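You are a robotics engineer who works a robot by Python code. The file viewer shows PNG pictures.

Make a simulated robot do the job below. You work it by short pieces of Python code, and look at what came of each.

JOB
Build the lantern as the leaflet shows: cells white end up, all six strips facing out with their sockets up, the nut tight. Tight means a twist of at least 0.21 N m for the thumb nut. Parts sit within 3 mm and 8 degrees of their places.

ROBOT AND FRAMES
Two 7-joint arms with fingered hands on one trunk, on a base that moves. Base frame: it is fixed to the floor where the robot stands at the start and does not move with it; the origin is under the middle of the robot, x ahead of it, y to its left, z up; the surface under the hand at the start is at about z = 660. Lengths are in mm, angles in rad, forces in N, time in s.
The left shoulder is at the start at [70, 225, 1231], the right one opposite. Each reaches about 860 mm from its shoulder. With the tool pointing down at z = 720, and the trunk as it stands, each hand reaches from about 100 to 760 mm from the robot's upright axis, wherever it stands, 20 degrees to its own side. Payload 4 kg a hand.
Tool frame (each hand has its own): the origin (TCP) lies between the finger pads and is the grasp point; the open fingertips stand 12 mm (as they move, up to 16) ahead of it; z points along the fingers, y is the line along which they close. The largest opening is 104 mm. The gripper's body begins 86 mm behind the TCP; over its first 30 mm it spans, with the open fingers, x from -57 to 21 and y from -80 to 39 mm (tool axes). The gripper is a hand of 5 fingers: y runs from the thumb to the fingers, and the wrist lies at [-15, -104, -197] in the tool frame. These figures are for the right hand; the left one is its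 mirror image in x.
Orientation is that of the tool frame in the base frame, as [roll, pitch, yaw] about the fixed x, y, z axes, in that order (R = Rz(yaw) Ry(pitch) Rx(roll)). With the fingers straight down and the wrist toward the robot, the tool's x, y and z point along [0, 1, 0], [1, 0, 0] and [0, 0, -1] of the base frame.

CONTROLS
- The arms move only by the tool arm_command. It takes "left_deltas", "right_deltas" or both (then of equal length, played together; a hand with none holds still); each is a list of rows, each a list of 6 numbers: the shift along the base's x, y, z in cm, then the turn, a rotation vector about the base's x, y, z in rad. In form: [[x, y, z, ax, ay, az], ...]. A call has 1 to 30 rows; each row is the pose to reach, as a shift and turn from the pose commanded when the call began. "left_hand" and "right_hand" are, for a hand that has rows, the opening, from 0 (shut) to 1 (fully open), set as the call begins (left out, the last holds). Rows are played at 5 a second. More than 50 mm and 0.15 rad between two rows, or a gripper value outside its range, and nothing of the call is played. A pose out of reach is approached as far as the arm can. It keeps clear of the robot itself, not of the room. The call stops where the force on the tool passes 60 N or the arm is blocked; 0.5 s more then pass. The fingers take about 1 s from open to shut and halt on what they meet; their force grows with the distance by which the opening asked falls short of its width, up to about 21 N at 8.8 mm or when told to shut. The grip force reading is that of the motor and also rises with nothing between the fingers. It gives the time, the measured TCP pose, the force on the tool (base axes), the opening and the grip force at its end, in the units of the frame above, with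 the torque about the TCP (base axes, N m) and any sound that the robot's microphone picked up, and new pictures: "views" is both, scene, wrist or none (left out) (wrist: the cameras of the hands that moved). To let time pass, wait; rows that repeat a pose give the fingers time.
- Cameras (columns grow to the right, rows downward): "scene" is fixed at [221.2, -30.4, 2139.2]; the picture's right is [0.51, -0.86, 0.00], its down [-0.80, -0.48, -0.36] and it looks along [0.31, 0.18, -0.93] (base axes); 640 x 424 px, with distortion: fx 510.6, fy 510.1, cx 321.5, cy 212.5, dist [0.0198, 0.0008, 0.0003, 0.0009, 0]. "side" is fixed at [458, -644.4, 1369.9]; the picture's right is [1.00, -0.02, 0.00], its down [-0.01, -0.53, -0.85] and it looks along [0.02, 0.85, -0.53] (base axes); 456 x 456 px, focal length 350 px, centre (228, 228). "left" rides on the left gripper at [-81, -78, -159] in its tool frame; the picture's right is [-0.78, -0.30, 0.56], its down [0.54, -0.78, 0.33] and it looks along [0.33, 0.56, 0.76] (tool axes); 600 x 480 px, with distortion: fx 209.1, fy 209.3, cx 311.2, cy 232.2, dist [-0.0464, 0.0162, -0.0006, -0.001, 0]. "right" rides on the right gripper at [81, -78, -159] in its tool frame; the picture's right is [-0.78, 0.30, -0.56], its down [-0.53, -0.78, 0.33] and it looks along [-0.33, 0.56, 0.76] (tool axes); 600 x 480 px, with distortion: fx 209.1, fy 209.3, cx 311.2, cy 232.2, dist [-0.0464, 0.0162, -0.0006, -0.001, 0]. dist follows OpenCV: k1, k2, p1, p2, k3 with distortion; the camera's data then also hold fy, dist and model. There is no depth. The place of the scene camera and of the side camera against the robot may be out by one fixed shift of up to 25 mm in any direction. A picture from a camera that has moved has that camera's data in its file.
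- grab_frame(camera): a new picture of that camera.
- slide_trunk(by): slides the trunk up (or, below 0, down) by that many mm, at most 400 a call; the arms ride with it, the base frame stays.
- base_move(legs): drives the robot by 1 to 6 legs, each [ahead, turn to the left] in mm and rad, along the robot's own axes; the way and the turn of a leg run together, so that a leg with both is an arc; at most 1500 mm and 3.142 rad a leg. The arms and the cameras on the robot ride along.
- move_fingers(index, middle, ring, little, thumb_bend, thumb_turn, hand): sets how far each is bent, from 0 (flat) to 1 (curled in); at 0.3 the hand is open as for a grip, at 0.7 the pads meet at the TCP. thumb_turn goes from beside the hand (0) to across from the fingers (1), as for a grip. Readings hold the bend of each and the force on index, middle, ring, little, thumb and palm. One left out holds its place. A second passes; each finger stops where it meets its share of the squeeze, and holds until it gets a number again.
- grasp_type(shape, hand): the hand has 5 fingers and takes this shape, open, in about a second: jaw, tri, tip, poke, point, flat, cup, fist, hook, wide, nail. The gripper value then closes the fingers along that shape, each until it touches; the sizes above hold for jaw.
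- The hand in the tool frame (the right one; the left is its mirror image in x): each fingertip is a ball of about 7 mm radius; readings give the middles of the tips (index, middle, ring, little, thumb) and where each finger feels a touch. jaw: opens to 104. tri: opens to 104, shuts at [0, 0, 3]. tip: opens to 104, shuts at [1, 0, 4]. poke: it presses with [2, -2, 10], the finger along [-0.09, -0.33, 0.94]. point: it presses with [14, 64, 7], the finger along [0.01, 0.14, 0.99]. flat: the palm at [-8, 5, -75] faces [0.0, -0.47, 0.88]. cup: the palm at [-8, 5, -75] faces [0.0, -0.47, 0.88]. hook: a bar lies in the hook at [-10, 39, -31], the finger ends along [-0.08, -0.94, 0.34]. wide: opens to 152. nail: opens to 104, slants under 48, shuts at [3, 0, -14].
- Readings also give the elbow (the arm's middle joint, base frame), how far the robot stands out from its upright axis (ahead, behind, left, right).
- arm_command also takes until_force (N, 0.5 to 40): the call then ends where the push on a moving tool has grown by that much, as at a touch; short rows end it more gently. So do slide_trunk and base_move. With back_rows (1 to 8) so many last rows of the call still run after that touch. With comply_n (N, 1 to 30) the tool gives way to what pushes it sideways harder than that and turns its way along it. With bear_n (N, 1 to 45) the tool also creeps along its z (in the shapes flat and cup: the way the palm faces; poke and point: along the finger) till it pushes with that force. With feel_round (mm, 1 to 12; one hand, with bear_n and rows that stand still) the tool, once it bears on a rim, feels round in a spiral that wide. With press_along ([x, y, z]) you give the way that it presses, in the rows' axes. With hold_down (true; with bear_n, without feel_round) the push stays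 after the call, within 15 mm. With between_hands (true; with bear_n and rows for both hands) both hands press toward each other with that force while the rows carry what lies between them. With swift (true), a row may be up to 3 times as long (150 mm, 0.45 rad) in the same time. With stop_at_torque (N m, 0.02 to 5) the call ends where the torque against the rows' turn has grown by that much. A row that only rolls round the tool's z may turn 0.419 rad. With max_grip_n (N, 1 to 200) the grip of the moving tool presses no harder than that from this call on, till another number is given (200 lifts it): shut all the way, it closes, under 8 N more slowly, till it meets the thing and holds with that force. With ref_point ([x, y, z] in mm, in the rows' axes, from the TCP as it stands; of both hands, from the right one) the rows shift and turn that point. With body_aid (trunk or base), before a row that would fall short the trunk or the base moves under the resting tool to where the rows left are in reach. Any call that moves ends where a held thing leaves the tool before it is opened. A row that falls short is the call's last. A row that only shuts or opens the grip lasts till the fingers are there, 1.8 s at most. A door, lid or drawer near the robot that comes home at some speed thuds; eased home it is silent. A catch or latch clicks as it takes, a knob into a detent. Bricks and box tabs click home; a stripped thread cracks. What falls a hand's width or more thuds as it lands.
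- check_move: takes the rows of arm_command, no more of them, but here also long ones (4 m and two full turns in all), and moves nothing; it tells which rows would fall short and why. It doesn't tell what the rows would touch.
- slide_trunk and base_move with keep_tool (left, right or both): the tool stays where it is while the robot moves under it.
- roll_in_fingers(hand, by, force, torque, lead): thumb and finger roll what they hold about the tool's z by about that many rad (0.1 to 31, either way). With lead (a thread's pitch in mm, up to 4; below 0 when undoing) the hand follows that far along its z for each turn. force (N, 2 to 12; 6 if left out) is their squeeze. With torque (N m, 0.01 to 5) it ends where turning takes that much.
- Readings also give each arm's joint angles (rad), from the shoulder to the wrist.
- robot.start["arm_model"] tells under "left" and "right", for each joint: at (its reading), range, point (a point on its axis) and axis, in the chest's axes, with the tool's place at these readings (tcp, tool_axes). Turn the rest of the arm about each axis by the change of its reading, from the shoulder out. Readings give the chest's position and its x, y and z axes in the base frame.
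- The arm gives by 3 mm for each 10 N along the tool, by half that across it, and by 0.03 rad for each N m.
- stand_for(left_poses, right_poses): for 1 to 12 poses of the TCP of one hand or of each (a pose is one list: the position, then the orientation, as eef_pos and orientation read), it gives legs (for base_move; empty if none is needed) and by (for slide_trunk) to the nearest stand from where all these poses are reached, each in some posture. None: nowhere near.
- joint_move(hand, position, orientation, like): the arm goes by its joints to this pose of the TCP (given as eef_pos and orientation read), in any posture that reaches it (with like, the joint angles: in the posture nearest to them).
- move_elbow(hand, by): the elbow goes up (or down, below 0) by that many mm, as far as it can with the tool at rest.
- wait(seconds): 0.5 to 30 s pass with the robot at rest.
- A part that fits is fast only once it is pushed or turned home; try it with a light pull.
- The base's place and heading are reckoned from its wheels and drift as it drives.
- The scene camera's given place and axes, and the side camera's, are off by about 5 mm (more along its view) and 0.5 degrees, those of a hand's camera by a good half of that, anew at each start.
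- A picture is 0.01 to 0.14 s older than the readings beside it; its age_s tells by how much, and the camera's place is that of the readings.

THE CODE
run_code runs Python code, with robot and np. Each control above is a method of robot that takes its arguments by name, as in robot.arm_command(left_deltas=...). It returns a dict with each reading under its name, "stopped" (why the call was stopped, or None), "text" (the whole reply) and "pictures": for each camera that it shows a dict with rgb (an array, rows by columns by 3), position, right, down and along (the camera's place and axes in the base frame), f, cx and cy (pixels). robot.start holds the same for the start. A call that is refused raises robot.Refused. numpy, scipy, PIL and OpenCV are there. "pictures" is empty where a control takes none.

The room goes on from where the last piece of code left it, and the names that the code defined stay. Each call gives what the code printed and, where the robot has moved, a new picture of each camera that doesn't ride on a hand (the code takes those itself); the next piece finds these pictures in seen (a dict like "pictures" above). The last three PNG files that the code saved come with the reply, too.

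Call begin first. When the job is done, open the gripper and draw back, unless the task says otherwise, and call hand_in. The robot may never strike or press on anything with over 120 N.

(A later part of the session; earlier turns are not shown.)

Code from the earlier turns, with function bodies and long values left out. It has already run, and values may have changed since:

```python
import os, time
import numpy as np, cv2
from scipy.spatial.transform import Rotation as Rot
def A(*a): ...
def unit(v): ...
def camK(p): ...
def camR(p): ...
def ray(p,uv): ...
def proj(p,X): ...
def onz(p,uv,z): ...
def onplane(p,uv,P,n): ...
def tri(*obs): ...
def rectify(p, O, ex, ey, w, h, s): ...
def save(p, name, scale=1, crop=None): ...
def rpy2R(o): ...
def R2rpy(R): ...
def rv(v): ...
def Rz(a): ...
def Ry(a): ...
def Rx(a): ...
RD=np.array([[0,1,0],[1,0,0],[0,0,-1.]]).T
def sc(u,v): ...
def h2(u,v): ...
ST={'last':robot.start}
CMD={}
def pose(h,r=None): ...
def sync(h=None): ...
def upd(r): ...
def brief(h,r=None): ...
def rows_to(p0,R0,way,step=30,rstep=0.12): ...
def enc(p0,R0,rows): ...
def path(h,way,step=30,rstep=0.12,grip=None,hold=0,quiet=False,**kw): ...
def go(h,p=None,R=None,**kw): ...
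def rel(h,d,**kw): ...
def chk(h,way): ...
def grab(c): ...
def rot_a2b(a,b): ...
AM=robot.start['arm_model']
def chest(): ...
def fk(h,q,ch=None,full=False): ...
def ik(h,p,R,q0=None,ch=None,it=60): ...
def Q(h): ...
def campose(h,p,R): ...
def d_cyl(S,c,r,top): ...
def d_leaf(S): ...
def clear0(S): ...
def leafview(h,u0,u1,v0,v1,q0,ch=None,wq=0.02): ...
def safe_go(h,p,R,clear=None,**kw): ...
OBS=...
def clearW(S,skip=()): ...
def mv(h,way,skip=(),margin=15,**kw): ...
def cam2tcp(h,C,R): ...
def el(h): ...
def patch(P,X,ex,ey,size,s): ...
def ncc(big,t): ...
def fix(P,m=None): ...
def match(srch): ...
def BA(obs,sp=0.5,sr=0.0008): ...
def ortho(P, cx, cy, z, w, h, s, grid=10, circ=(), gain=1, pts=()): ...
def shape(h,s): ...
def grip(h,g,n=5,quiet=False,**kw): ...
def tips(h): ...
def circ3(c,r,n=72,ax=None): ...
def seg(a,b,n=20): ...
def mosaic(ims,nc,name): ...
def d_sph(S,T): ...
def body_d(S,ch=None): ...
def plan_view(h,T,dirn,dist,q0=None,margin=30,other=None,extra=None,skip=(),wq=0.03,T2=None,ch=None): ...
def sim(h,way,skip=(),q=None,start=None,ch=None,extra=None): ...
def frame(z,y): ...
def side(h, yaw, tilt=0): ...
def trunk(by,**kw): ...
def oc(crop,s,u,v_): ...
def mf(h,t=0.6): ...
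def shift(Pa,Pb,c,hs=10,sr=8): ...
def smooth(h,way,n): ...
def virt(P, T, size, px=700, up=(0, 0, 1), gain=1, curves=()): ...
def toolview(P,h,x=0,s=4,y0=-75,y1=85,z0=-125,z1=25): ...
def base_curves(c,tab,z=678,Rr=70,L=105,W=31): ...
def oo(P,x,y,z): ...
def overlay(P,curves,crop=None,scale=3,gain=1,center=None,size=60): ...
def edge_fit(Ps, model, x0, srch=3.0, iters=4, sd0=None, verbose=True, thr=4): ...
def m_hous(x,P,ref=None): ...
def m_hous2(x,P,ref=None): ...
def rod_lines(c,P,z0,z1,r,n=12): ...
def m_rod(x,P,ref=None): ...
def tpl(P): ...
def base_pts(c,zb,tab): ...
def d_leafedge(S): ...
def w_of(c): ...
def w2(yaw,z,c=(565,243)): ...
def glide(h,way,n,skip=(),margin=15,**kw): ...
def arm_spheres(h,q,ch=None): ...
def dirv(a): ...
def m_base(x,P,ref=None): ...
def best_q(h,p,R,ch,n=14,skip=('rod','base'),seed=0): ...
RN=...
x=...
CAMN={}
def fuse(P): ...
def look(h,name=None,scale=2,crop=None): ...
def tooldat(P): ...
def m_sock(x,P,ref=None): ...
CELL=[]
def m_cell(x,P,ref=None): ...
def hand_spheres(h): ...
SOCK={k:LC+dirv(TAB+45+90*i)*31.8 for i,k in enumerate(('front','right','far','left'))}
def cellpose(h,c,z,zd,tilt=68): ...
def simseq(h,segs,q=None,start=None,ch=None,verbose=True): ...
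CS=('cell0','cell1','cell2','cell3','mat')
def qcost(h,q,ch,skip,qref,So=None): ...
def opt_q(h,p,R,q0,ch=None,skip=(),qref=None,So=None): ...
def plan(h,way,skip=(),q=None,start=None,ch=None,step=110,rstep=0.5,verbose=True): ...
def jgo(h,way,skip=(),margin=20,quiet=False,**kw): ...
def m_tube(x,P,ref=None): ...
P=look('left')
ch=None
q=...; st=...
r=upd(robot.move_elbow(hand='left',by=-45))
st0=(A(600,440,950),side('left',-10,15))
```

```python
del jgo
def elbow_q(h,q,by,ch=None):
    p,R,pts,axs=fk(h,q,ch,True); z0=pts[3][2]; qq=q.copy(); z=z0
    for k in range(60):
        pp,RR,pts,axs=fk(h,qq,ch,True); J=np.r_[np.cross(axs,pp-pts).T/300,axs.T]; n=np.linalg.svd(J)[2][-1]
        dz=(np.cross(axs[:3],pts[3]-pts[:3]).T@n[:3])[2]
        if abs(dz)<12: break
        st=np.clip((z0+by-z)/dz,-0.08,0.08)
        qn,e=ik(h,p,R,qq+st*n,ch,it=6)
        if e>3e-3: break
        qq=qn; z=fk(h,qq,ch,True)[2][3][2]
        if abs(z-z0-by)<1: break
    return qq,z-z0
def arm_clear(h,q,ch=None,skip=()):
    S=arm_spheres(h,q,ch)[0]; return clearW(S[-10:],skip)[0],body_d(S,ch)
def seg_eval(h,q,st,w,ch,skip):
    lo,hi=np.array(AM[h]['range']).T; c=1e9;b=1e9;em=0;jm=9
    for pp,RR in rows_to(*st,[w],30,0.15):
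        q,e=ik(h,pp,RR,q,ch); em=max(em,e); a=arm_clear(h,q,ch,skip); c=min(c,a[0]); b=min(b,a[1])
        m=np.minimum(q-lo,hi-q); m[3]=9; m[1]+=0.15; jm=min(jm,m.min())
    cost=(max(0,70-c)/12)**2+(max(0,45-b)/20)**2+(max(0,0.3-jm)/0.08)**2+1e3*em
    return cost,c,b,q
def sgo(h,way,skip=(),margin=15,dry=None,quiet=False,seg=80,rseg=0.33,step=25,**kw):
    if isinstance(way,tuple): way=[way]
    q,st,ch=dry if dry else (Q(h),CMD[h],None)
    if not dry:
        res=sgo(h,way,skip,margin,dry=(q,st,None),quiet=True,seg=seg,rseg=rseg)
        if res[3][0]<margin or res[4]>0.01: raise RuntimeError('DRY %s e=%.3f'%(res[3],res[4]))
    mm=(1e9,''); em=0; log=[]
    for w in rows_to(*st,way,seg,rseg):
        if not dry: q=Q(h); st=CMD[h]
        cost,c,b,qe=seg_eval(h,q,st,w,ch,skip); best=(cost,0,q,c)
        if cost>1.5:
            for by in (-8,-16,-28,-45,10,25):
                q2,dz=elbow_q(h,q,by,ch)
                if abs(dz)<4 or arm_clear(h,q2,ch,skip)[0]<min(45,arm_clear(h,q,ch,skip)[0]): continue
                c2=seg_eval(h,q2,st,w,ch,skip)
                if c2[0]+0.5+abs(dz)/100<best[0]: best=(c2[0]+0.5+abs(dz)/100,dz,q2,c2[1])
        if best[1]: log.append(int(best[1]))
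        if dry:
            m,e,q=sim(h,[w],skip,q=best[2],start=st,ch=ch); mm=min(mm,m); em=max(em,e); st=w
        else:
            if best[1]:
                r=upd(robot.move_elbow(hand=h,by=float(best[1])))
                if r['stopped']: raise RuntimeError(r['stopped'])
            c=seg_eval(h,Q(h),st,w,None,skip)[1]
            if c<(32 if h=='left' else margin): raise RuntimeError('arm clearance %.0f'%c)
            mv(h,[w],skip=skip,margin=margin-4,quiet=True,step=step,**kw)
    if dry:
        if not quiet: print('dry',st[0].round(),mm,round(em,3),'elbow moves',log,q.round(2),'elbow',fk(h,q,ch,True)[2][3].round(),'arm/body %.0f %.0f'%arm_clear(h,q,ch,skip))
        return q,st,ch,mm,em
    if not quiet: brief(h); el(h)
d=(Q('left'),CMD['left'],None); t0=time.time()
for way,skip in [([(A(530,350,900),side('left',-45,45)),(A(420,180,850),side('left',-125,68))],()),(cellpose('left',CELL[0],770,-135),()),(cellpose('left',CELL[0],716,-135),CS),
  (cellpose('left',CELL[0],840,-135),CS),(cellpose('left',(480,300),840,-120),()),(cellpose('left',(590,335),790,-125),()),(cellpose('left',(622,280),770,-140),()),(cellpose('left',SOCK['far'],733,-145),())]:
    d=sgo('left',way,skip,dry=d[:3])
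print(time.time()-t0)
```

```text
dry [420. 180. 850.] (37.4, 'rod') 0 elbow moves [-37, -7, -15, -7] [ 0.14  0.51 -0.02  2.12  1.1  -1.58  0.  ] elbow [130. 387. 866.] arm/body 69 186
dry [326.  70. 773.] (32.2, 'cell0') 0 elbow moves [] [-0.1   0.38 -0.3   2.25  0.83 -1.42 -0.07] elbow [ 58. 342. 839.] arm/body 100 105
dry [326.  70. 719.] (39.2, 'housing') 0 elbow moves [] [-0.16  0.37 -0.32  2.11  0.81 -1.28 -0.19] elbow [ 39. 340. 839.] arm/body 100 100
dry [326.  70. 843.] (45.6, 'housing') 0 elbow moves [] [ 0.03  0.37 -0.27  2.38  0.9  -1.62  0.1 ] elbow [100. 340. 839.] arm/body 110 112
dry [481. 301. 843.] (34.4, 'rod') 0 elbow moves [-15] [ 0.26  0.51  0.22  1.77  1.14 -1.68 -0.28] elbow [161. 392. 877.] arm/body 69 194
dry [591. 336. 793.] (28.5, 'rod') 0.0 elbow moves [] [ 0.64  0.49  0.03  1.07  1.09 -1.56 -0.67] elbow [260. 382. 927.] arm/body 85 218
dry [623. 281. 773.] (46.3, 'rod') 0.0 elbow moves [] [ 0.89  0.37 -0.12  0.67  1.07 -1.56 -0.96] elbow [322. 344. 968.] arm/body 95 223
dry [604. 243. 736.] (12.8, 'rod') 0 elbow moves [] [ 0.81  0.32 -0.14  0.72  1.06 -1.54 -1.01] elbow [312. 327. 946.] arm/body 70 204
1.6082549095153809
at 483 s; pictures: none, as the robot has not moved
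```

```python
sgo('left',[(A(530,350,900),side('left',-45,45)),(A(420,180,850),side('left',-125,68))])
sgo('left',cellpose('left',CELL[0],775,-135))
mv('left',cellpose('left',CELL[0],752,-135),skip=CS,step=10,hold=2)
P=look('left')
def cell_curves(x,P,ref=None,L=65):
    c=A(x[:3]); return [circ3(c,9.3,24)]+rod_lines(c,P,c[2]-L+14,c[2]-3,9.2,14)
x=edge_fit([dict(P,nomask=1)],lambda x,P,ref=None:[circ3(x[:3],9.3,24)],list(CELL[0][:2])+[730.3],3,sd0=[5,5,.01])
save(overlay(P,cell_curves(x,P),center=CELL[0]-A(0,0,20),size=70,scale=6),'o.png')
```

```text
L t=494 p [420.9, 180.0, 851.2] F [-0.2, 1.1, 0.3] T [-0.02, 0.0, 0.03] gap 37.2 grip 0.1 ff [0.1, 0.0, 0.1, 0.0, 0.1, 0.1]  
  q [ 0.148  0.475  0.01   2.114  1.089 -1.62  -0.019] elbow [131.8, 379.2, 860.1] out [602.0, 270.0, 446.0, 517.0] chest z 1147.5 clear (np.float64(66.66466082575316), 'rod')
L t=497 p [327.5, 70.2, 779.5] F [-0.2, 0.8, 1.2] T [0.02, -0.01, 0.01] gap 37.2 grip 0.0 ff [0.0, 0.0, 0.0, 0.0, 0.0, 0.0]  
  q [-0.099  0.34  -0.265  2.251  0.833 -1.473 -0.091] elbow [57.8, 330.8, 834.7] out [601.0, 270.0, 397.0, 517.0] chest z 1147.9 clear (np.float64(39.14247195215872), 'cell0')
L t=498 p [328.2, 70.6, 756.2] F [-0.2, -0.1, 0.2] T [0.04, 0.01, -0.05] gap 37.2 grip 0.0 ff [0.0, 0.0, 0.0, 0.0, 0.0, 0.0]  
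fit [324.56  68.83 730.3 ] n 25 med px 0.06
at 498 s; pictures: scene, side, o.png
```

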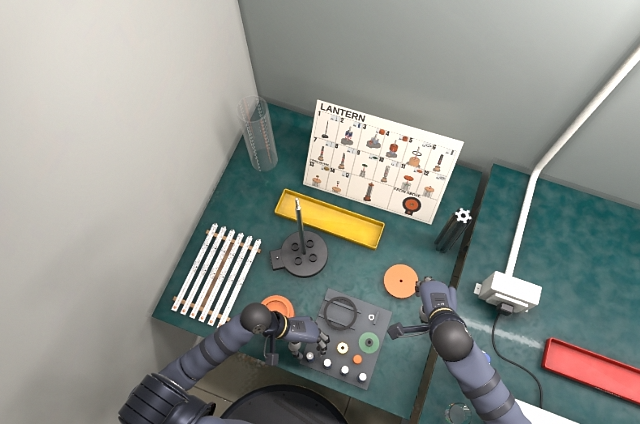

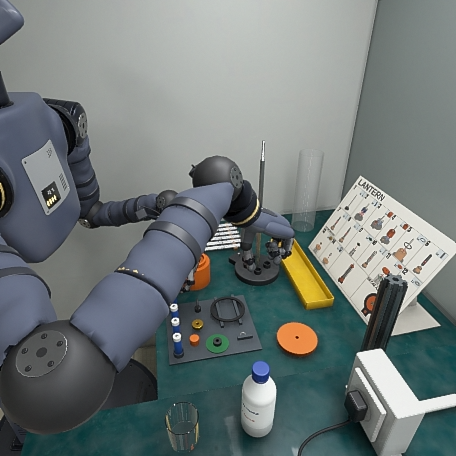

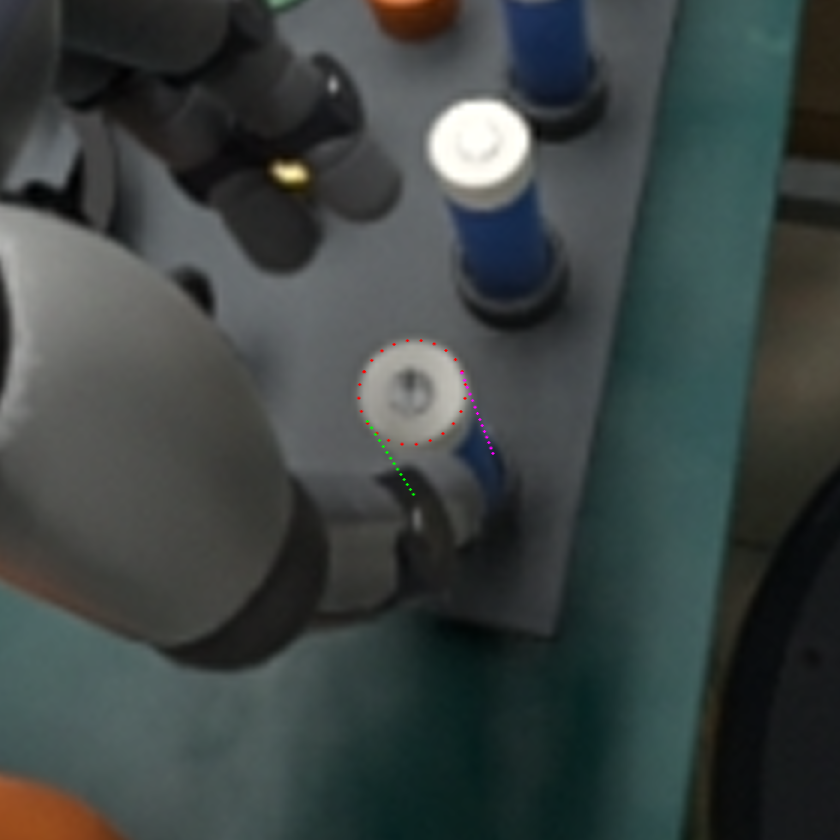

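```python
def est(h):
    pt,Rt_=pose(h); pf,Rf=fk(h,Q(h))
    pr=grab(h); Rc=camR(pr)@RN[h].T
    Rm=Rot.from_matrix([Rt_,Rc,Rf]).mean().as_matrix()
    return 0.42*pt+0.28*(pr['position']-Rm@CAMN[h])+0.3*pf,Rm
def errs(h,p,R):
    pe,Re=est(h); return pe-p,Rot.from_matrix(Re@R.T).as_rotvec(),pe,Re
def precise(h,p=None,R=None,tol=0.6,rtol=0.003,n=3,quiet=False,**kw):
    p=CMD[h][0] if p is None else A(p); R=CMD[h][1] if R is None else R
    if np.linalg.norm(p-CMD[h][0])>1e-6 or np.abs(R-CMD[h][1]).max()>1e-6: mv(h,(p,R),quiet=True,hold=1,**kw)
    for i in range(n):
        dp,dr,pe,Re=errs(h,p,R)
        if np.linalg.norm(dp)<tol and np.linalg.norm(dr)<rtol: break
        assert np.linalg.norm(dp)<8 and np.linalg.norm(dr)<0.05,(dp,dr)
        CMD[h]=(p+0.85*dp,rv(0.85*dr)@R); go(h,p,R,quiet=True,hold=2)
    else: dp,dr,pe,Re=errs(h,p,R)
    if not quiet: print('precise',h,i,p.round(1),'err',dp.round(2),np.degrees(dr).round(2))
    return pe,Re
def pick_cell(h,i,zd,tilt=68):
    c=CELL[i]
    grip(h,0.29,3,quiet=True)
    precise(h,*cellpose(h,c,745,zd,tilt),skip=CS,margin=5)
    P=look(h); x=edge_fit([dict(P,nomask=1)],lambda x,P,ref=None:[circ3(x[:3],9.3,24)],list(c[:2])+[730.3],3,sd0=[5,5,.01])
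    assert np.linalg.norm(x[:2]-c[:2])<2.5
    c=(x+c)/2
    r=mv(h,cellpose(h,c,716,zd,tilt),skip=CS,step=5,until_force=2,quiet=True); assert not r['stopped']
    precise(h)
    grip(h,0,8,max_grip_n=5,quiet=True); grip(h,0,4,max_grip_n=10); print(ST['last'].get(h+'_touch'),tips(h)[[0,1,4]].tolist())
    pg,Rg_=est(h); P0=look(h)
    r=rel(h,(0,0,25),step=4,until_force=4); assert not r['stopped']
    OBS.pop('cell%d'%i)
    return (A(c[0],c[1],730.3)-pg)@Rg_,Rg_.T@A(0,0,1),P0
topT,axT,P0=pick_cell('left',0,-135); print(topT,axT)
P=look('left'); pe,Re=P['pose']
def held_cell(pe,Re,P,top=None,ax=None):
    top=pe+Re@(topT if top is None else top); a=Re@(axT if ax is None else ax); B=rot_a2b((0,0,1),a)
    cir=lambda c,r:(circ3((0,0,0),r,24)@B.T)+c
    t=unit(np.cross(top-a*30-P['position'],a))
    return [cir(top,9.3),cir(top-a*64.5,9.2),seg(top+t*9.2-a*3,top+t*9.2-a*62,16),seg(top-t*9.2-a*3,top-t*9.2-a*62,16)]
mosaic([overlay(Pk,held_cell(*Pk['pose'],Pk),(265,225,375,335),6,1.3) for Pk in (P0,P)],2,'o.png')
```

```text
precise left 2 [325.5  70.1 748.2] err [-0.22  0.37  1.25] [0.17 0.28 0.07]
fit [325.08  68.31 730.3 ] n 24 med px 0.03
precise left 2 [325.8  69.7 719.2] err [0.94 0.7  0.49] [ 0.17  0.31 -0.02]
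L t=509 p [326.6, 70.6, 719.3] F [0.4, 0.0, 0.4] T [-0.02, -0.01, 0.01] gap 9.7 grip 10.0 ff [5.4, 4.4, 0.1, 0.1, 9.9, 0.1]  
[[-7.0, 6.8, 2.8], [4.5, 7.0, 6.9], None, None, [0.6, -10.0, 2.5]] [[-8.9, 11.0, 4.0], [9.1, 9.9, 4.2], [0.7, -15.4, 3.5]]
L t=511 p [326.2, 69.5, 744.1] F [-0.2, 0.4, -0.4] T [0.01, 0.01, -0.02] gap 9.6 grip 10.2 ff [5.4, 4.1, 0.1, 0.0, 9.7, 0.0]  
[-6.34  -0.287 -8.752] [-0.375 -0.005 -0.927]
at 511 s; pictures: scene, side, o.png
```

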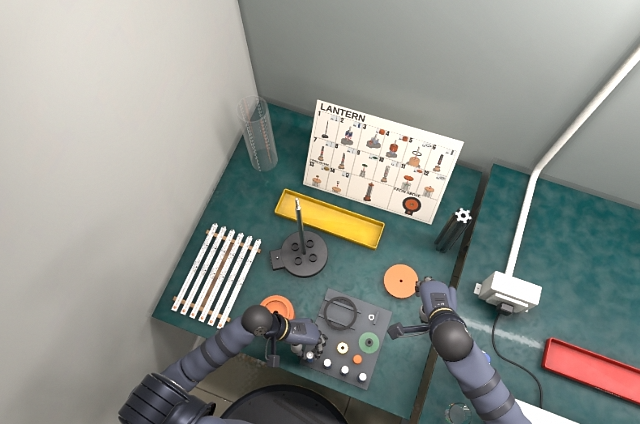

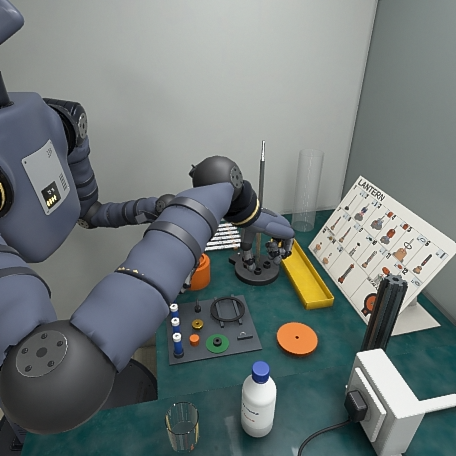

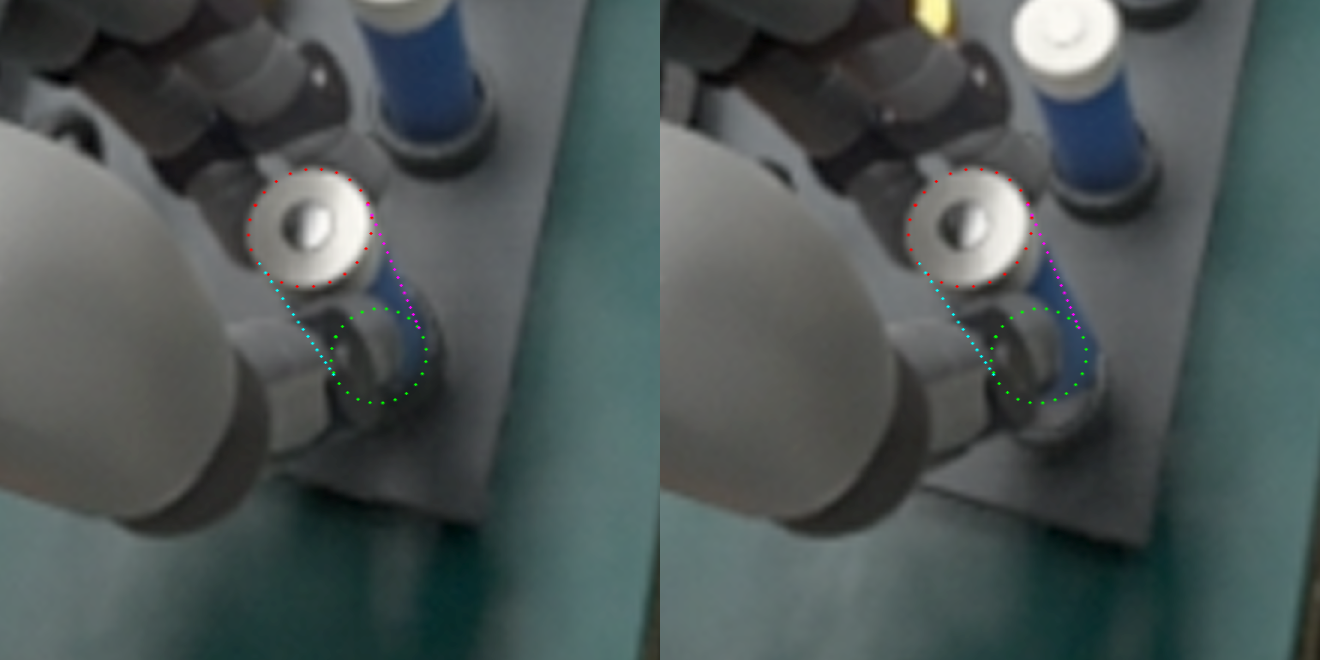

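```python
sgo('left',cellpose('left',CELL[0],840,-135),skip=CS,quiet=True)
sgo('left',[cellpose('left',(480,300),840,-120),cellpose('left',(590,335),795,-125),cellpose('left',(622,280),775,-140)])
def cell_target(c,zb,R):
    bot=topT-axT*64.5; return A(c[0],c[1],zb)-R@bot,R
Rf_=side('left',-145,68)
precise('left',*cell_target(SOCK['far'],703,Rf_),margin=5,step=12); el('left')
p,R,q=plan_view('right',A(600,243,700),(0.1,-1,0.8),170,margin=40)
sgo('right',(p,R),margin=22)
Pr=look('right'); Pl=look('left')
def sock_curves(c,z=695.5): return [circ3((c[0],c[1],z),11.7,24),circ3((c[0],c[1],z),9.7,24)]
mosaic([overlay(Pk,held_cell(*Pl['pose'],Pk)+sock_curves(SOCK['far']),center=(600,243,715),size=s_,scale=350/s_,gain=1.6) for Pk,s_ in ((Pr,70),(Pl,50))],2,'o.png')
```

```text
L t=521 p [624.5, 279.6, 779.3] F [-0.4, 0.6, -0.8] T [0.0, 0.02, -0.02] gap 9.9 grip 10.2 ff [6.2, 4.5, 0.0, 0.0, 9.1, 0.1]  
  q [ 0.892  0.386 -0.145  0.695  1.084 -1.566 -0.939] elbow [318.3, 346.2, 970.3] out [708.0, 270.0, 475.0, 517.0] chest z 1146.5 clear (np.float64(43.83972540240236), 'rod')
precise left 2 [605.2 244.  757. ] err [ 0.95 -0.79  0.42] [-0.34 -0.01 -0.3 ]
  q [ 0.822  0.34  -0.162  0.77   1.093 -1.576 -0.96 ] elbow [310.2, 333.2, 948.9] out [693.0, 270.0, 437.0, 516.0] chest z 1146.5 clear (np.float64(15.358050616238277), 'rod')
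view: cam [583. 122. 891.] want [613. 111. 806.] uv [[70.0, 72.0]] clear 38 q [ 1.1  -0.13 -1.25  0.65 -2.39  1.2  -2.62] tcp [629.  32. 725.]
R t=528 p [629.8, 31.9, 724.3] F [0.3, 0.1, 0.4] T [0.01, 0.05, 0.04] gap 37.2 grip 0.1 ff [0.0, 0.1, 0.1, 0.0, 0.0, 0.0]  
  q [ 1.185 -0.119 -1.511  0.637 -2.145  1.126 -2.566] elbow [368.7, -167.1, 1026.6] out [701.0, 270.0, 437.0, 308.0] chest z 1148.5 clear (np.float64(37.829673788932034), 'tray3')
at 528 s; pictures: scene, side, o.png
```

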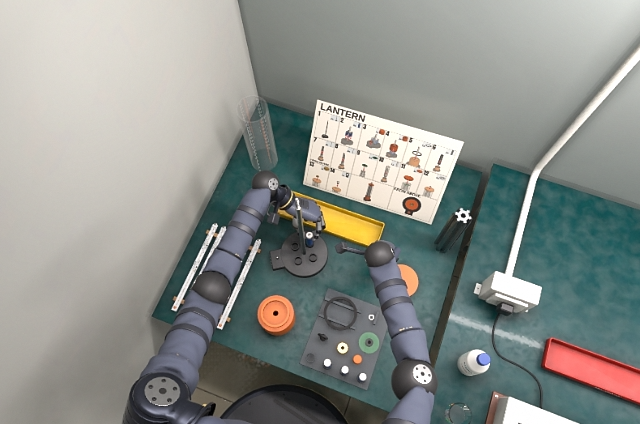

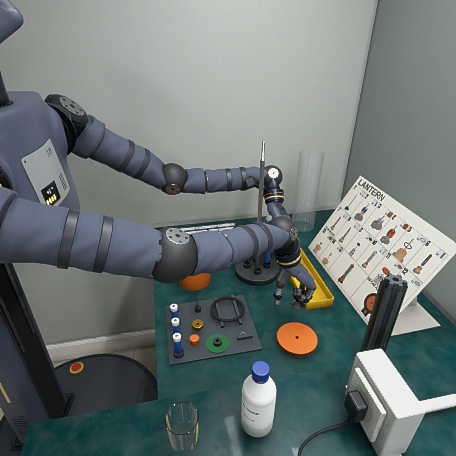

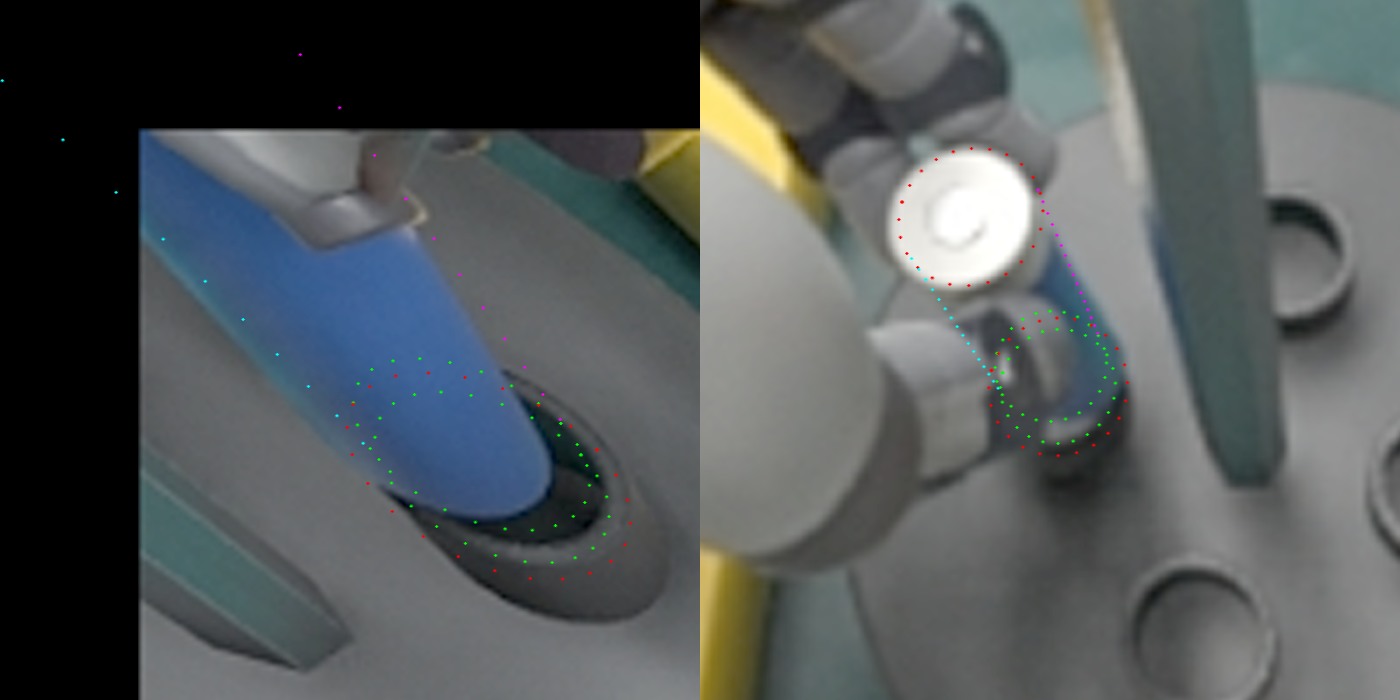

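```python
def arc(c,r,P,half=90,n=16,back=False):
    d=P['position']-A(c); a0=np.arctan2(d[1],d[0])+(np.pi if back else 0); t=a0+np.radians(np.linspace(-half,half,n))
    return A(c)+r*np.c_[np.cos(t),np.sin(t),0*t]
def m_cellb(x,P,ref=None):
    b=A(x[:3]); a=unit((x[3],x[4],1)); t=unit(np.cross(b+a*20-P['position'],a))
    return [arc(b,9.2,P,80),seg(b+t*9.2+a*2,b+t*9.2+a*30,12),seg(b-t*9.2+a*2,b-t*9.2+a*30,12)]
def m_sock1(x,P,ref=None):
    return [arc((x[0],x[1],695.5),9.7,P,100,20),arc((x[0],x[1],682.5),11.7,P,75,14)]
def cell_offset(Pr,Pown,sock):
    pe,Re=Pown['pose']; b=pe+Re@(topT-axT*64.5); a=Re@axT
    xc=edge_fit([Pr],m_cellb,list(b)+[a[0],a[1]],6,iters=5,sd0=[4,4,.02,.03,.03])
    xs=edge_fit([Pr],m_sock1,sock[:2],4,iters=4)
    print('cell-socket',xc[:2]-xs, 'bottom z',b[2])
    return xc,xs
xc,xs=cell_offset(Pr,Pl,SOCK['far'])
save(overlay(Pr,m_cellb(xc,Pr)+m_sock1(xs,Pr),center=(603,243,700),size=60,scale=6,gain=1.6),'o.png')
```

```text
fit [600.32 242.1  702.73   0.07  -0.01] n 28 med px 0.14
fit [604.21 243.63] n 32 med px 0.26
cell-socket [-3.893 -1.524] bottom z 702.728096776894
at 528 s; pictures: o.png
```

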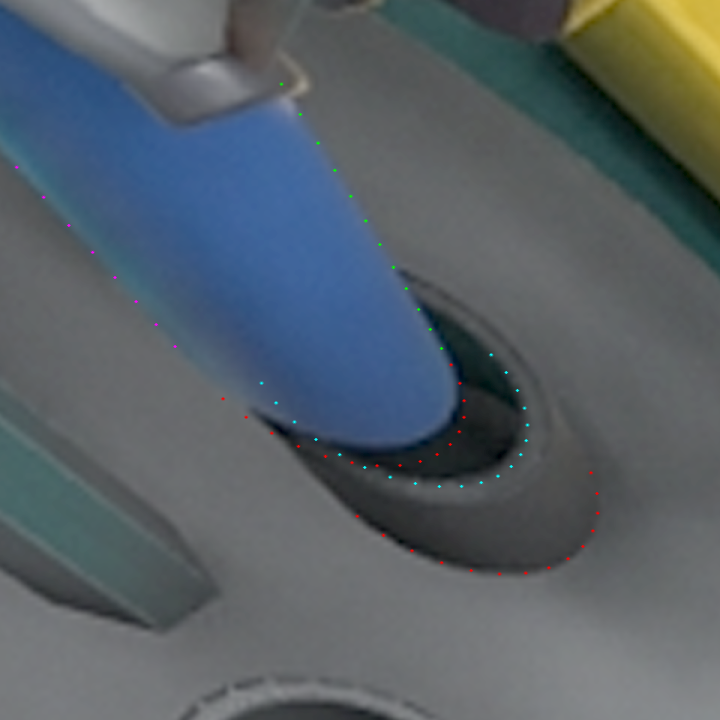

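```python
def m_cell2(x,P,ref=None):
    top=A(x[:3]); a=unit((x[3],x[4],1)); B=rot_a2b((0,0,1),a); b=top-a*64.5
    t=unit(np.cross(top-a*40-P['position'],a))
    if P.get('own'): return [circ3((0,0,0),9.3,24)@B.T+top]
    return [(arc((0,0,0),8.8,dict(position=P['position']-b),70))@B.T+b,seg(b+t*9.2+a*2,b+t*9.2+a*30,12),seg(b-t*9.2+a*2,b-t*9.2+a*30,12)]
def cell_fit(Pr,Pown,sock):
    global topT,axT
    pe,Re=Pown['pose']; top=pe+Re@topT; a=Re@axT
    Po=dict(Pown,own=1,nomask=1)
    x=edge_fit([Po],m_cell2,list(top)+[a[0],a[1]],4,sd0=[3,3,.05,.1,.1],verbose=False)
    x=edge_fit([Po,Pr],m_cell2,x,7,iters=6,sd0=[2,2,.1,.1,.1])
    xs=edge_fit([Pr],m_sock1,sock[:2],4,iters=4)
    a=unit((x[3],x[4],1)); b=x[:3]-a*64.5
    topT=(x[:3]-pe)@Re; axT=Re.T@a
    print('bottom',b,'cell-socket',b[:2]-xs,'tilt',np.degrees(a[:2]))
    mosaic([overlay(Pr,m_cell2(x,Pr)+m_sock1(xs,Pr),center=b,size=60,scale=5,gain=1.6),overlay(Pown,held_cell(pe,Re,Pown),center=b+A(0,0,30),size=50,scale=6,gain=1.6)],2,'o.png')
    return b,a,xs
b,a,xs=cell_fit(Pr,Pl,SOCK['far'])
```

```text
fit [604.55 242.38 767.24   0.06  -0.01] n 59 med px 0.05
fit [604.21 243.63] n 32 med px 0.26
bottom [600.778 243.249 702.856] cell-socket [-3.436 -0.377] tilt [ 3.355 -0.772]
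at 528 s; pictures: o.png
```

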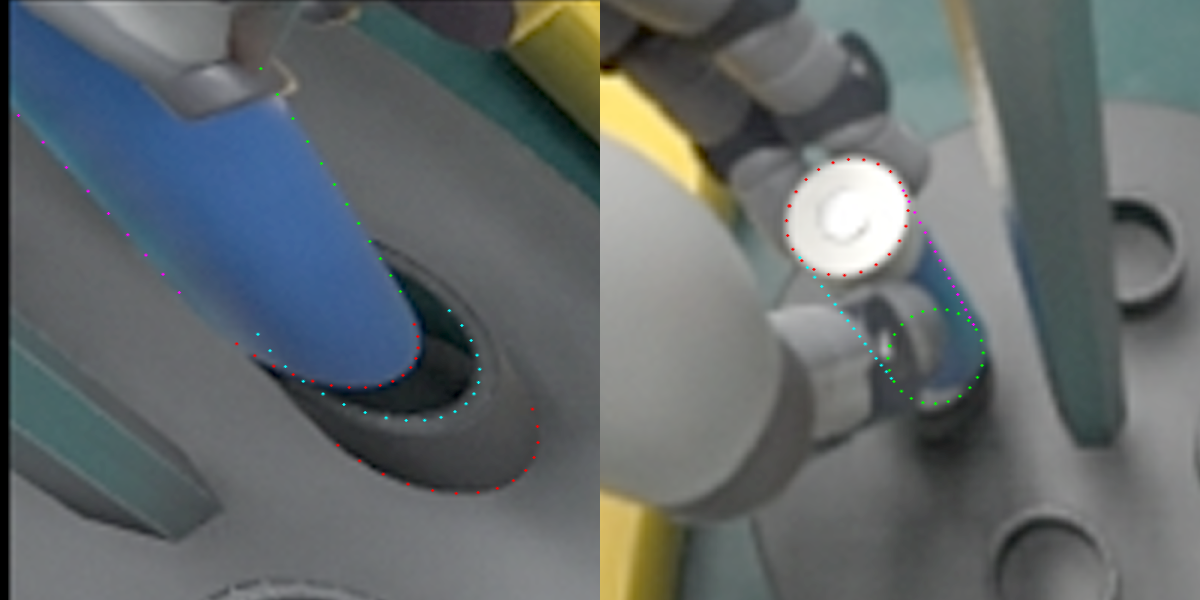

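```python
def adjust(h,pivot,new,dR=np.eye(3),**kw):
    # move so that the held point 'pivot' goes to 'new', turning by dR about it (relative move)
    pe,Re=CMD[h]
    return mv(h,(A(new)+dR@(pe-A(pivot)),dR@Re),hold=2,quiet=True,step=5,rstep=0.03,**kw)
adjust('left',b,A(xs[0],xs[1],699),rot_a2b(a,(0,0,1)),margin=3)
Pr=look('right'); Pl=look('left'); b,a,xs=cell_fit(Pr,Pl,xs)
```

```text
fit [604.05 244.18 762.31   0.02   0.04] n 61 med px 0.15
fit [604.15 243.62] n 34 med px 0.25
bottom [602.969 241.552 697.872] cell-socket [-1.182 -2.069] tilt [0.959 2.334]
at 530 s; pictures: scene, side, o.png
```

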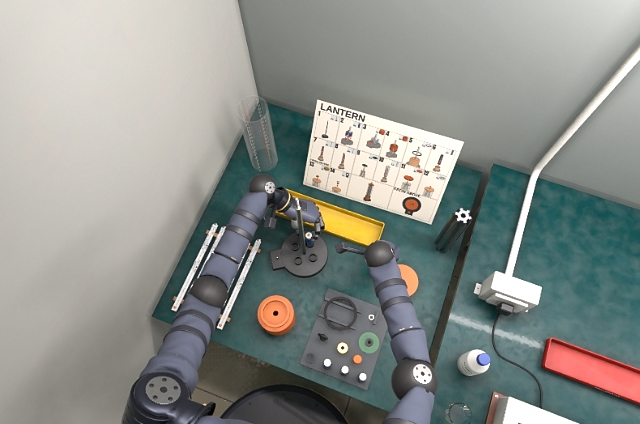

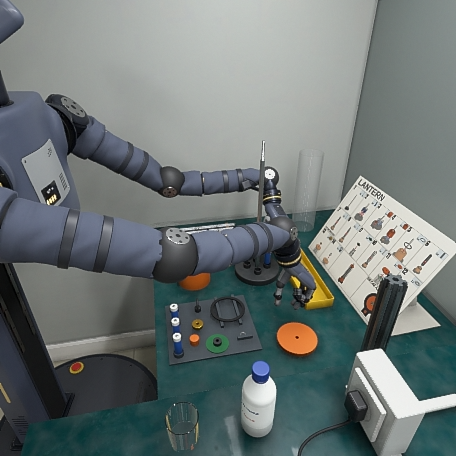

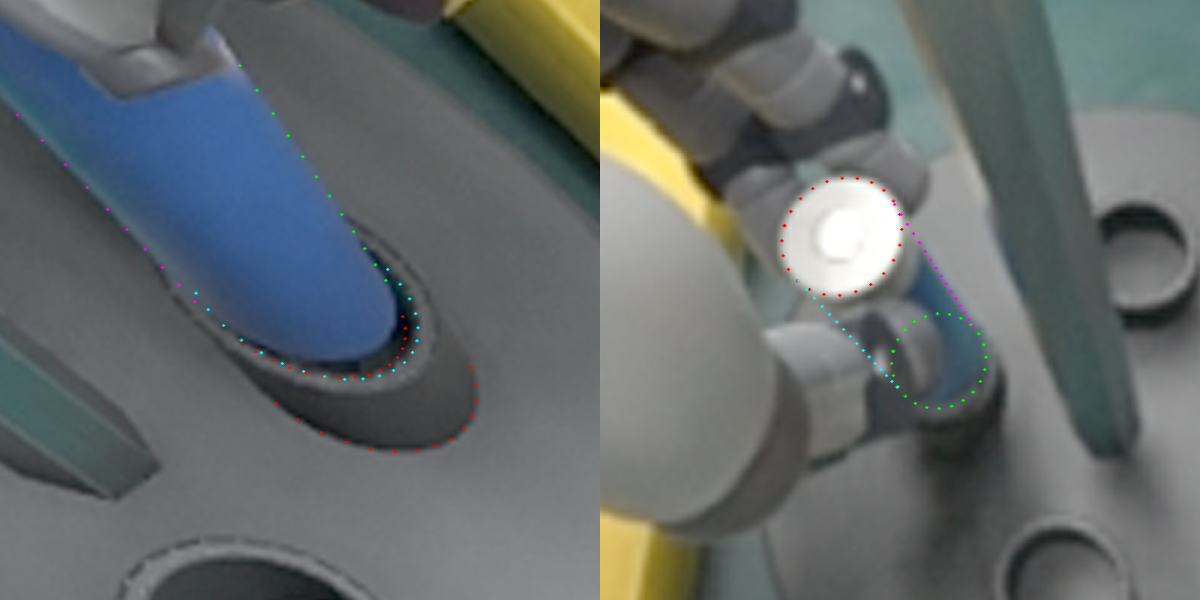

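```python
def blue(P):
    f=P['rgb'].astype(np.float32); b=np.clip((f[...,2]-np.maximum(f[...,0],f[...,1]))*5,0,110)
    return dict(P,rgb=np.dstack([b]*3).astype(np.uint8))
def cell_fit(Pr,Pown,sock,show=True):
    global topT,axT
    pe,Re=Pown['pose']; top=pe+Re@topT; a=Re@axT
    Po=dict(Pown,own=1,nomask=1)
    x=edge_fit([Po],m_cell2,list(top)+[a[0],a[1]],4,sd0=[3,3,.05,.1,.1],verbose=False)
    x=edge_fit([Po,blue(Pr)],m_cell2,x,7,iters=6,sd0=[2,2,.1,.1,.1],thr=25,verbose=False)
    xs=edge_fit([Pr],m_sock1,sock[:2],2.5,iters=4,verbose=False)
    a=unit((x[3],x[4],1)); b=x[:3]-a*64.5
    topT=(x[:3]-pe)@Re; axT=Re.T@a
    print('bottom',b,'socket',xs,'cell-socket',b[:2]-xs,'tilt',np.degrees(a[:2]))
    if show: mosaic([overlay(Pr,m_cell2(x,Pr)+m_sock1(xs,Pr),center=b,size=60,scale=5,gain=1.6),overlay(Pown,held_cell(pe,Re,Pown),center=b+A(0,0,30),size=50,scale=6,gain=1.6)],2,'o.png')
    return b,a,xs
b,a,xs=cell_fit(Pr,Pl,xs)
if np.linalg.norm(b[:2]-xs)<1.6:
    adjust('left',b,A(xs[0],xs[1],b[2]),margin=3)
    z0=est('left')[0][2]
    r=rel('left',(0,0,-18),step=1,until_force=3); print('went down',z0-est('left')[0][2])
    save(overlay(look('right'),[],center=b,size=60,scale=5,gain=1.6),'o2.png')
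```

```text
bottom [603.796 243.434 697.838] socket [604.238 243.622] cell-socket [-0.442 -0.188] tilt [0.214 0.681]
L t=534 p [606.4, 245.7, 736.3] F [-0.7, 0.3, 2.5] T [0.05, -0.02, -0.02] gap 8.4 grip 9.9 ff [7.1, 3.6, 0.1, 0.1, 10.0, 0.0]  
went down 17.03475325851764
at 534 s; pictures: scene, side, o.png, o2.png
```

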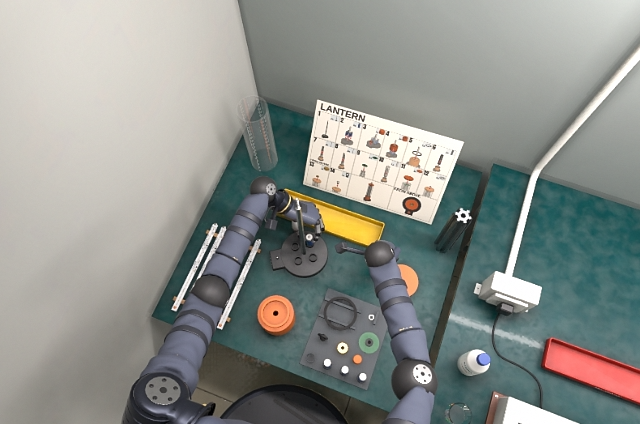

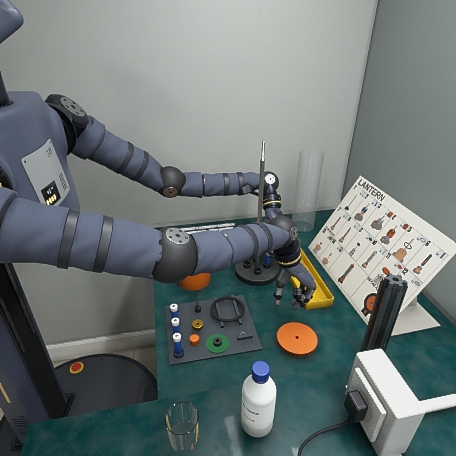

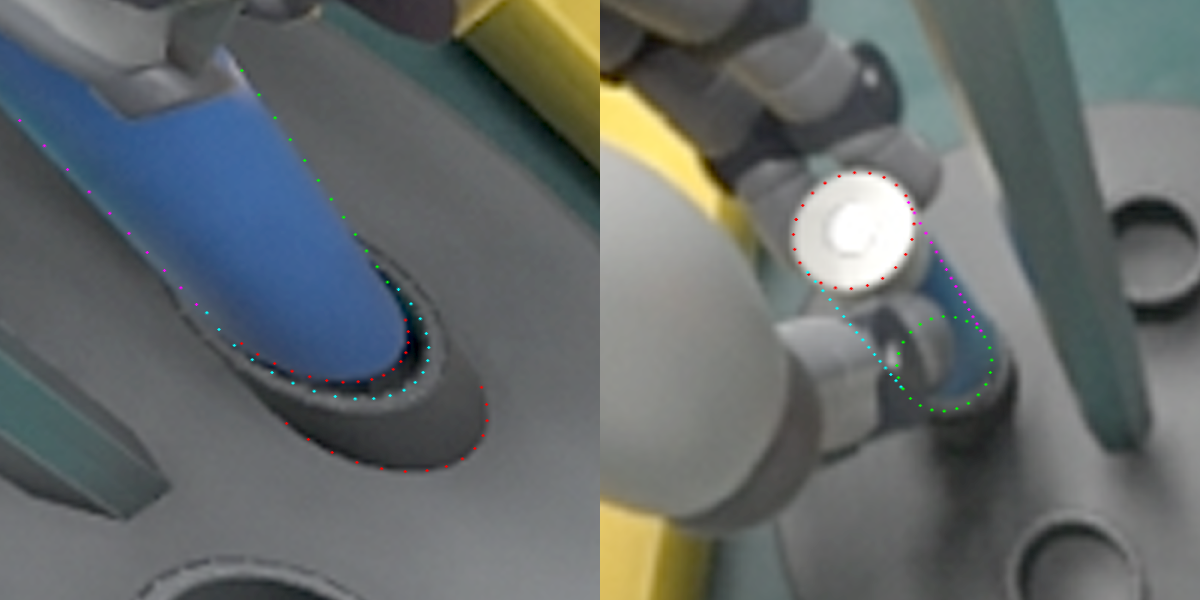

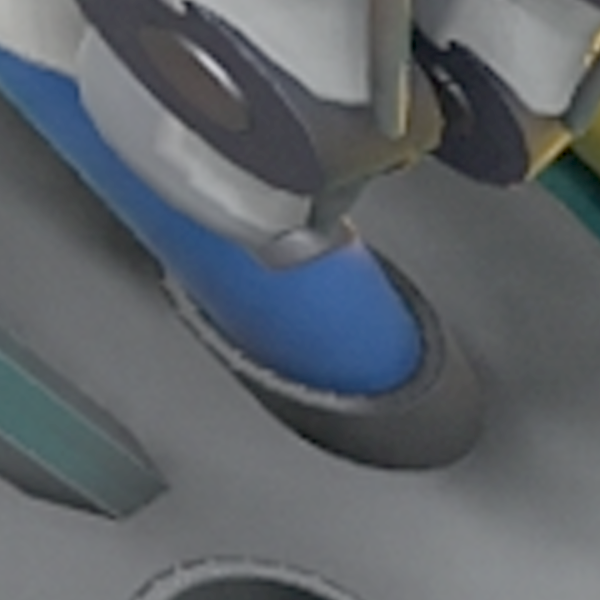

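```python
grip('left',0.29,5); sync('left')
mv('left',(CMD['left'][0]+A(2,1,40),None),step=8,margin=3,quiet=True)
OBS['cfar']=(SOCK['far'][:2],9.5,748)
P=look('left'); x=edge_fit([dict(P,nomask=1)],lambda x,P,ref=None:[circ3(x[:3],9.3,24)],list(xs)+[747],3,sd0=[5,5,.01])
save(overlay(P,[circ3(x,9.3,24)],center=x-A(0,0,20),size=60,scale=5,gain=1.4),'o.png')
sgo('right',(A(560,-90,850),Rz(45)@RD),quiet=True)
back=[cellpose('left',(622,280),790,-140),cellpose('left',(590,335),800,-125),cellpose('left',(480,300),840,-120)]
sgo('left',back,margin=8)
d=(Q('left'),CMD['left'],None)
for way,skip in [([cellpose('left',(400,150),830,-135),cellpose('left',CELL[1],770,-135)],()),(cellpose('left',CELL[1],716,-135),CS),(cellpose('left',CELL[1],840,-135),CS),
  ([cellpose('left',(470,290),840,-105),cellpose('left',(560,315),790,-90)],()),(cellpose('left',SOCK['left'],733,-90),()),(cellpose('left',(560,315),790,-90),()),
  ([cellpose('left',(470,290),840,-105),cellpose('left',(400,130),830,-135),cellpose('left',CELL[2],770,-135)],()),(cellpose('left',CELL[2],716,-135),CS),(cellpose('left',CELL[2],830,-135),CS),
  ([cellpose('left',(450,200),830,-70),cellpose('left',(490,240),800,-10)],()),(cellpose('left',SOCK['front'],733,-5),())]:
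    d=sgo('left',way,skip,dry=d[:3])
```

```text
L t=536 p [606.0, 244.7, 734.7] F [-0.5, -0.4, 0.4] T [-0.04, -0.03, 0.01] gap 28.1 grip 0.1 ff [0.0, 0.0, 0.0, 0.0, 0.1, 0.1]  
fit [603.59 243.2  747.  ] n 24 med px 0.03
L t=546 p [481.1, 303.0, 843.6] F [-0.1, 0.2, -0.1] T [-0.02, 0.05, -0.02] gap 28.1 grip 0.1 ff [0.0, 0.0, 0.1, 0.1, 0.1, 0.0]  
  q [ 0.251  0.536  0.209  1.77   1.157 -1.665 -0.279] elbow [158.1, 399.3, 879.2] out [618.0, 270.0, 483.0, 497.0] chest z 1147.4 clear (np.float64(40.10652103349686), 'rod')
dry [334.  21. 773.] (29.5, 'cell1') 0 elbow moves [] [-0.06  0.19 -0.37  2.2   0.67 -1.5  -0.08] elbow [ 68. 281. 822.] arm/body 131 56
dry [334.  21. 719.] (38.7, 'table') 0 elbow moves [] [-0.12  0.2  -0.37  2.07  0.67 -1.34 -0.19] elbow [ 49. 284. 823.] arm/body 98 54
dry [334.  21. 843.] (59.4, 'table') 0 elbow moves [] [ 0.07  0.15 -0.35  2.33  0.71 -1.72  0.07] elbow [111. 269. 822.] arm/body 145 62
dry [560. 316. 793.] (41.2, 'rod') 0 elbow moves [] [ 0.28  0.35  0.22  1.67  0.72 -1.4  -0.  ] elbow [173. 343. 856.] arm/body 119 150
dry [572. 276. 736.] (7.5, 'cfar') 0 elbow moves [] [ 0.25  0.26  0.15  1.57  0.64 -1.25 -0.03] elbow [169. 314. 845.] arm/body 105 121
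dry [560. 316. 793.] (22.2, 'cfar') 0 elbow moves [] [ 0.28  0.35  0.22  1.67  0.72 -1.4  -0.  ] elbow [173. 343. 856.] arm/body 119 150
dry [343. -28. 773.] (29.5, 'cell2') 0 elbow moves [] [-0.01  0.08 -0.46  2.12  0.55 -1.5  -0.05] elbow [ 84. 241. 818.] arm/body 127 29
dry [343. -28. 719.] (38.7, 'table') 0 elbow moves [] [-0.07  0.1  -0.47  2.    0.55 -1.34 -0.14] elbow [ 66. 248. 818.] arm/body 101 26
dry [343. -28. 833.] (57.7, 'table') 0 elbow moves [] [ 0.09  0.03 -0.46  2.23  0.56 -1.69  0.06] elbow [117. 226. 820.] arm/body 138 24
dry [489. 240. 803.] (56.3, 'rod') 0 elbow moves [-9] [ 0.08 -0.14 -0.15  2.07 -0.76 -1.69  1.38] elbow [117. 177. 824.] arm/body 119 -6
dry [538. 244. 736.] (15.9, 'rod') 0 elbow moves [] [ 0.17 -0.15 -0.1   1.73 -0.78 -1.53  1.59] elbow [144. 175. 829.] arm/body 79 -6
at 546 s; pictures: scene, side, o.png
```

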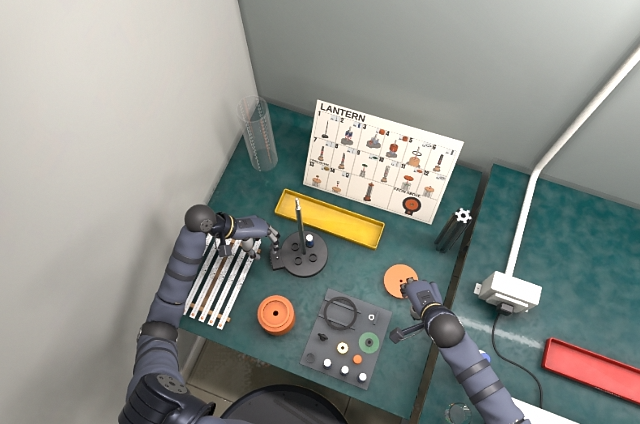

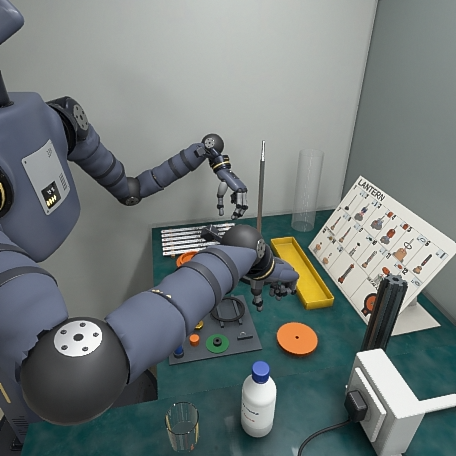

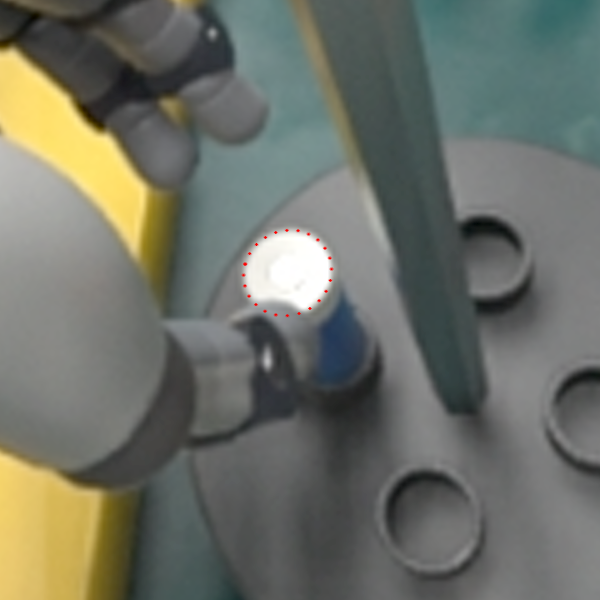

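```python
SOCK={k:s+A(0.6,0.6,0) for k,s in SOCK.items()}
sgo('right',(A(580,-150,900),Rz(40)@RD),quiet=True)
sgo('left',[cellpose('left',(400,150),830,-135),cellpose('left',CELL[1],770,-135)],quiet=True)
topT,axT,P0=pick_cell('left',1,-135); print(topT,axT)
sgo('left',cellpose('left',CELL[1],840,-135),skip=CS,quiet=True)
sgo('left',[cellpose('left',(470,290),840,-105),cellpose('left',(565,310),790,-92)])
precise('left',*cell_target(SOCK['left'],703,side('left',-92,66)),margin=3,step=12)
p,R,q=plan_view('right',A(572,275,705),(-0.75,-0.75,1),200,margin=35)
sgo('right',[(A(500,-20,850),None),(p,R)],margin=20)
Pr=look('right'); Pl=look('left'); b,a,xs=cell_fit(Pr,Pl,SOCK['left'])
```

```text
precise left 2 [334.3  21.1 748.2] err [0.49 0.86 0.42] [-0.15 -0.07  0.2 ]
fit [333.31  20.17 730.3 ] n 23 med px 0.23
precise left 2 [334.3  21.1 719.2] err [-0.2   0.71 -0.25] [-0.1  -0.    0.27]
L t=565 p [334.6, 21.4, 719.0] F [0.5, -0.2, 0.1] T [-0.04, -0.01, 0.01] gap 8.8 grip 10.3 ff [4.9, 5.8, 0.0, 0.1, 9.8, 0.0]  
[[-5.6, 7.1, 3.0], [6.1, 7.0, 4.8], None, None, [-0.3, -8.6, 2.9]] [[-8.9, 11.4, 5.1], [8.5, 11.9, 3.4], [-1.5, -14.0, 3.3]]
L t=567 p [333.9, 21.4, 744.0] F [-0.8, -0.2, -0.5] T [-0.01, 0.0, -0.03] gap 8.7 grip 9.6 ff [5.0, 5.4, 0.0, 0.1, 10.0, 0.1]  
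[-5.58   0.323 -9.885] [-0.376  0.002 -0.927]
L t=576 p [565.3, 311.4, 794.5] F [-0.5, -0.5, -0.1] T [0.0, 0.03, 0.02] gap 7.6 grip 9.9 ff [5.8, 6.0, 0.0, 0.1, 10.2, 0.0]  
  q [ 0.284  0.443  0.124  1.635  0.815 -1.337  0.042] elbow [174.6, 368.9, 871.1] out [638.0, 270.0, 456.0, 531.0] chest z 1147.0 clear (np.float64(44.32930276898104), 'rod')
precise left 2 [572.6 278.8 756.2] err [-0.18  0.57  0.15] [0.1  0.28 0.01]
view: cam [464. 162. 920.] want [469. 172. 842.] uv [[278.0, 129.0]] clear 31 q [ 1.11  0.07 -1.61  1.27 -2.05  0.97 -2.01] tcp [474. 147. 726.]
R t=586 p [470.9, 144.9, 727.2] F [-0.9, 0.1, 0.2] T [0.0, 0.01, -0.04] gap 37.2 grip 0.0 ff [0.0, 0.0, 0.0, 0.0, 0.1, 0.0]  
  q [ 1.18   0.066 -1.712  1.292 -1.981  0.913 -1.962] elbow [375.4, -226.5, 1017.3] out [625.0, 270.0, 429.0, 308.0] chest z 1144.9 clear (np.float64(30.04797115997801), 'mat')
bottom [571.936 272.264 703.702] socket [572.382 276.351] cell-socket [-0.446 -4.087] tilt [1.177 5.69 ]
at 586 s; pictures: scene, side, o.png
```

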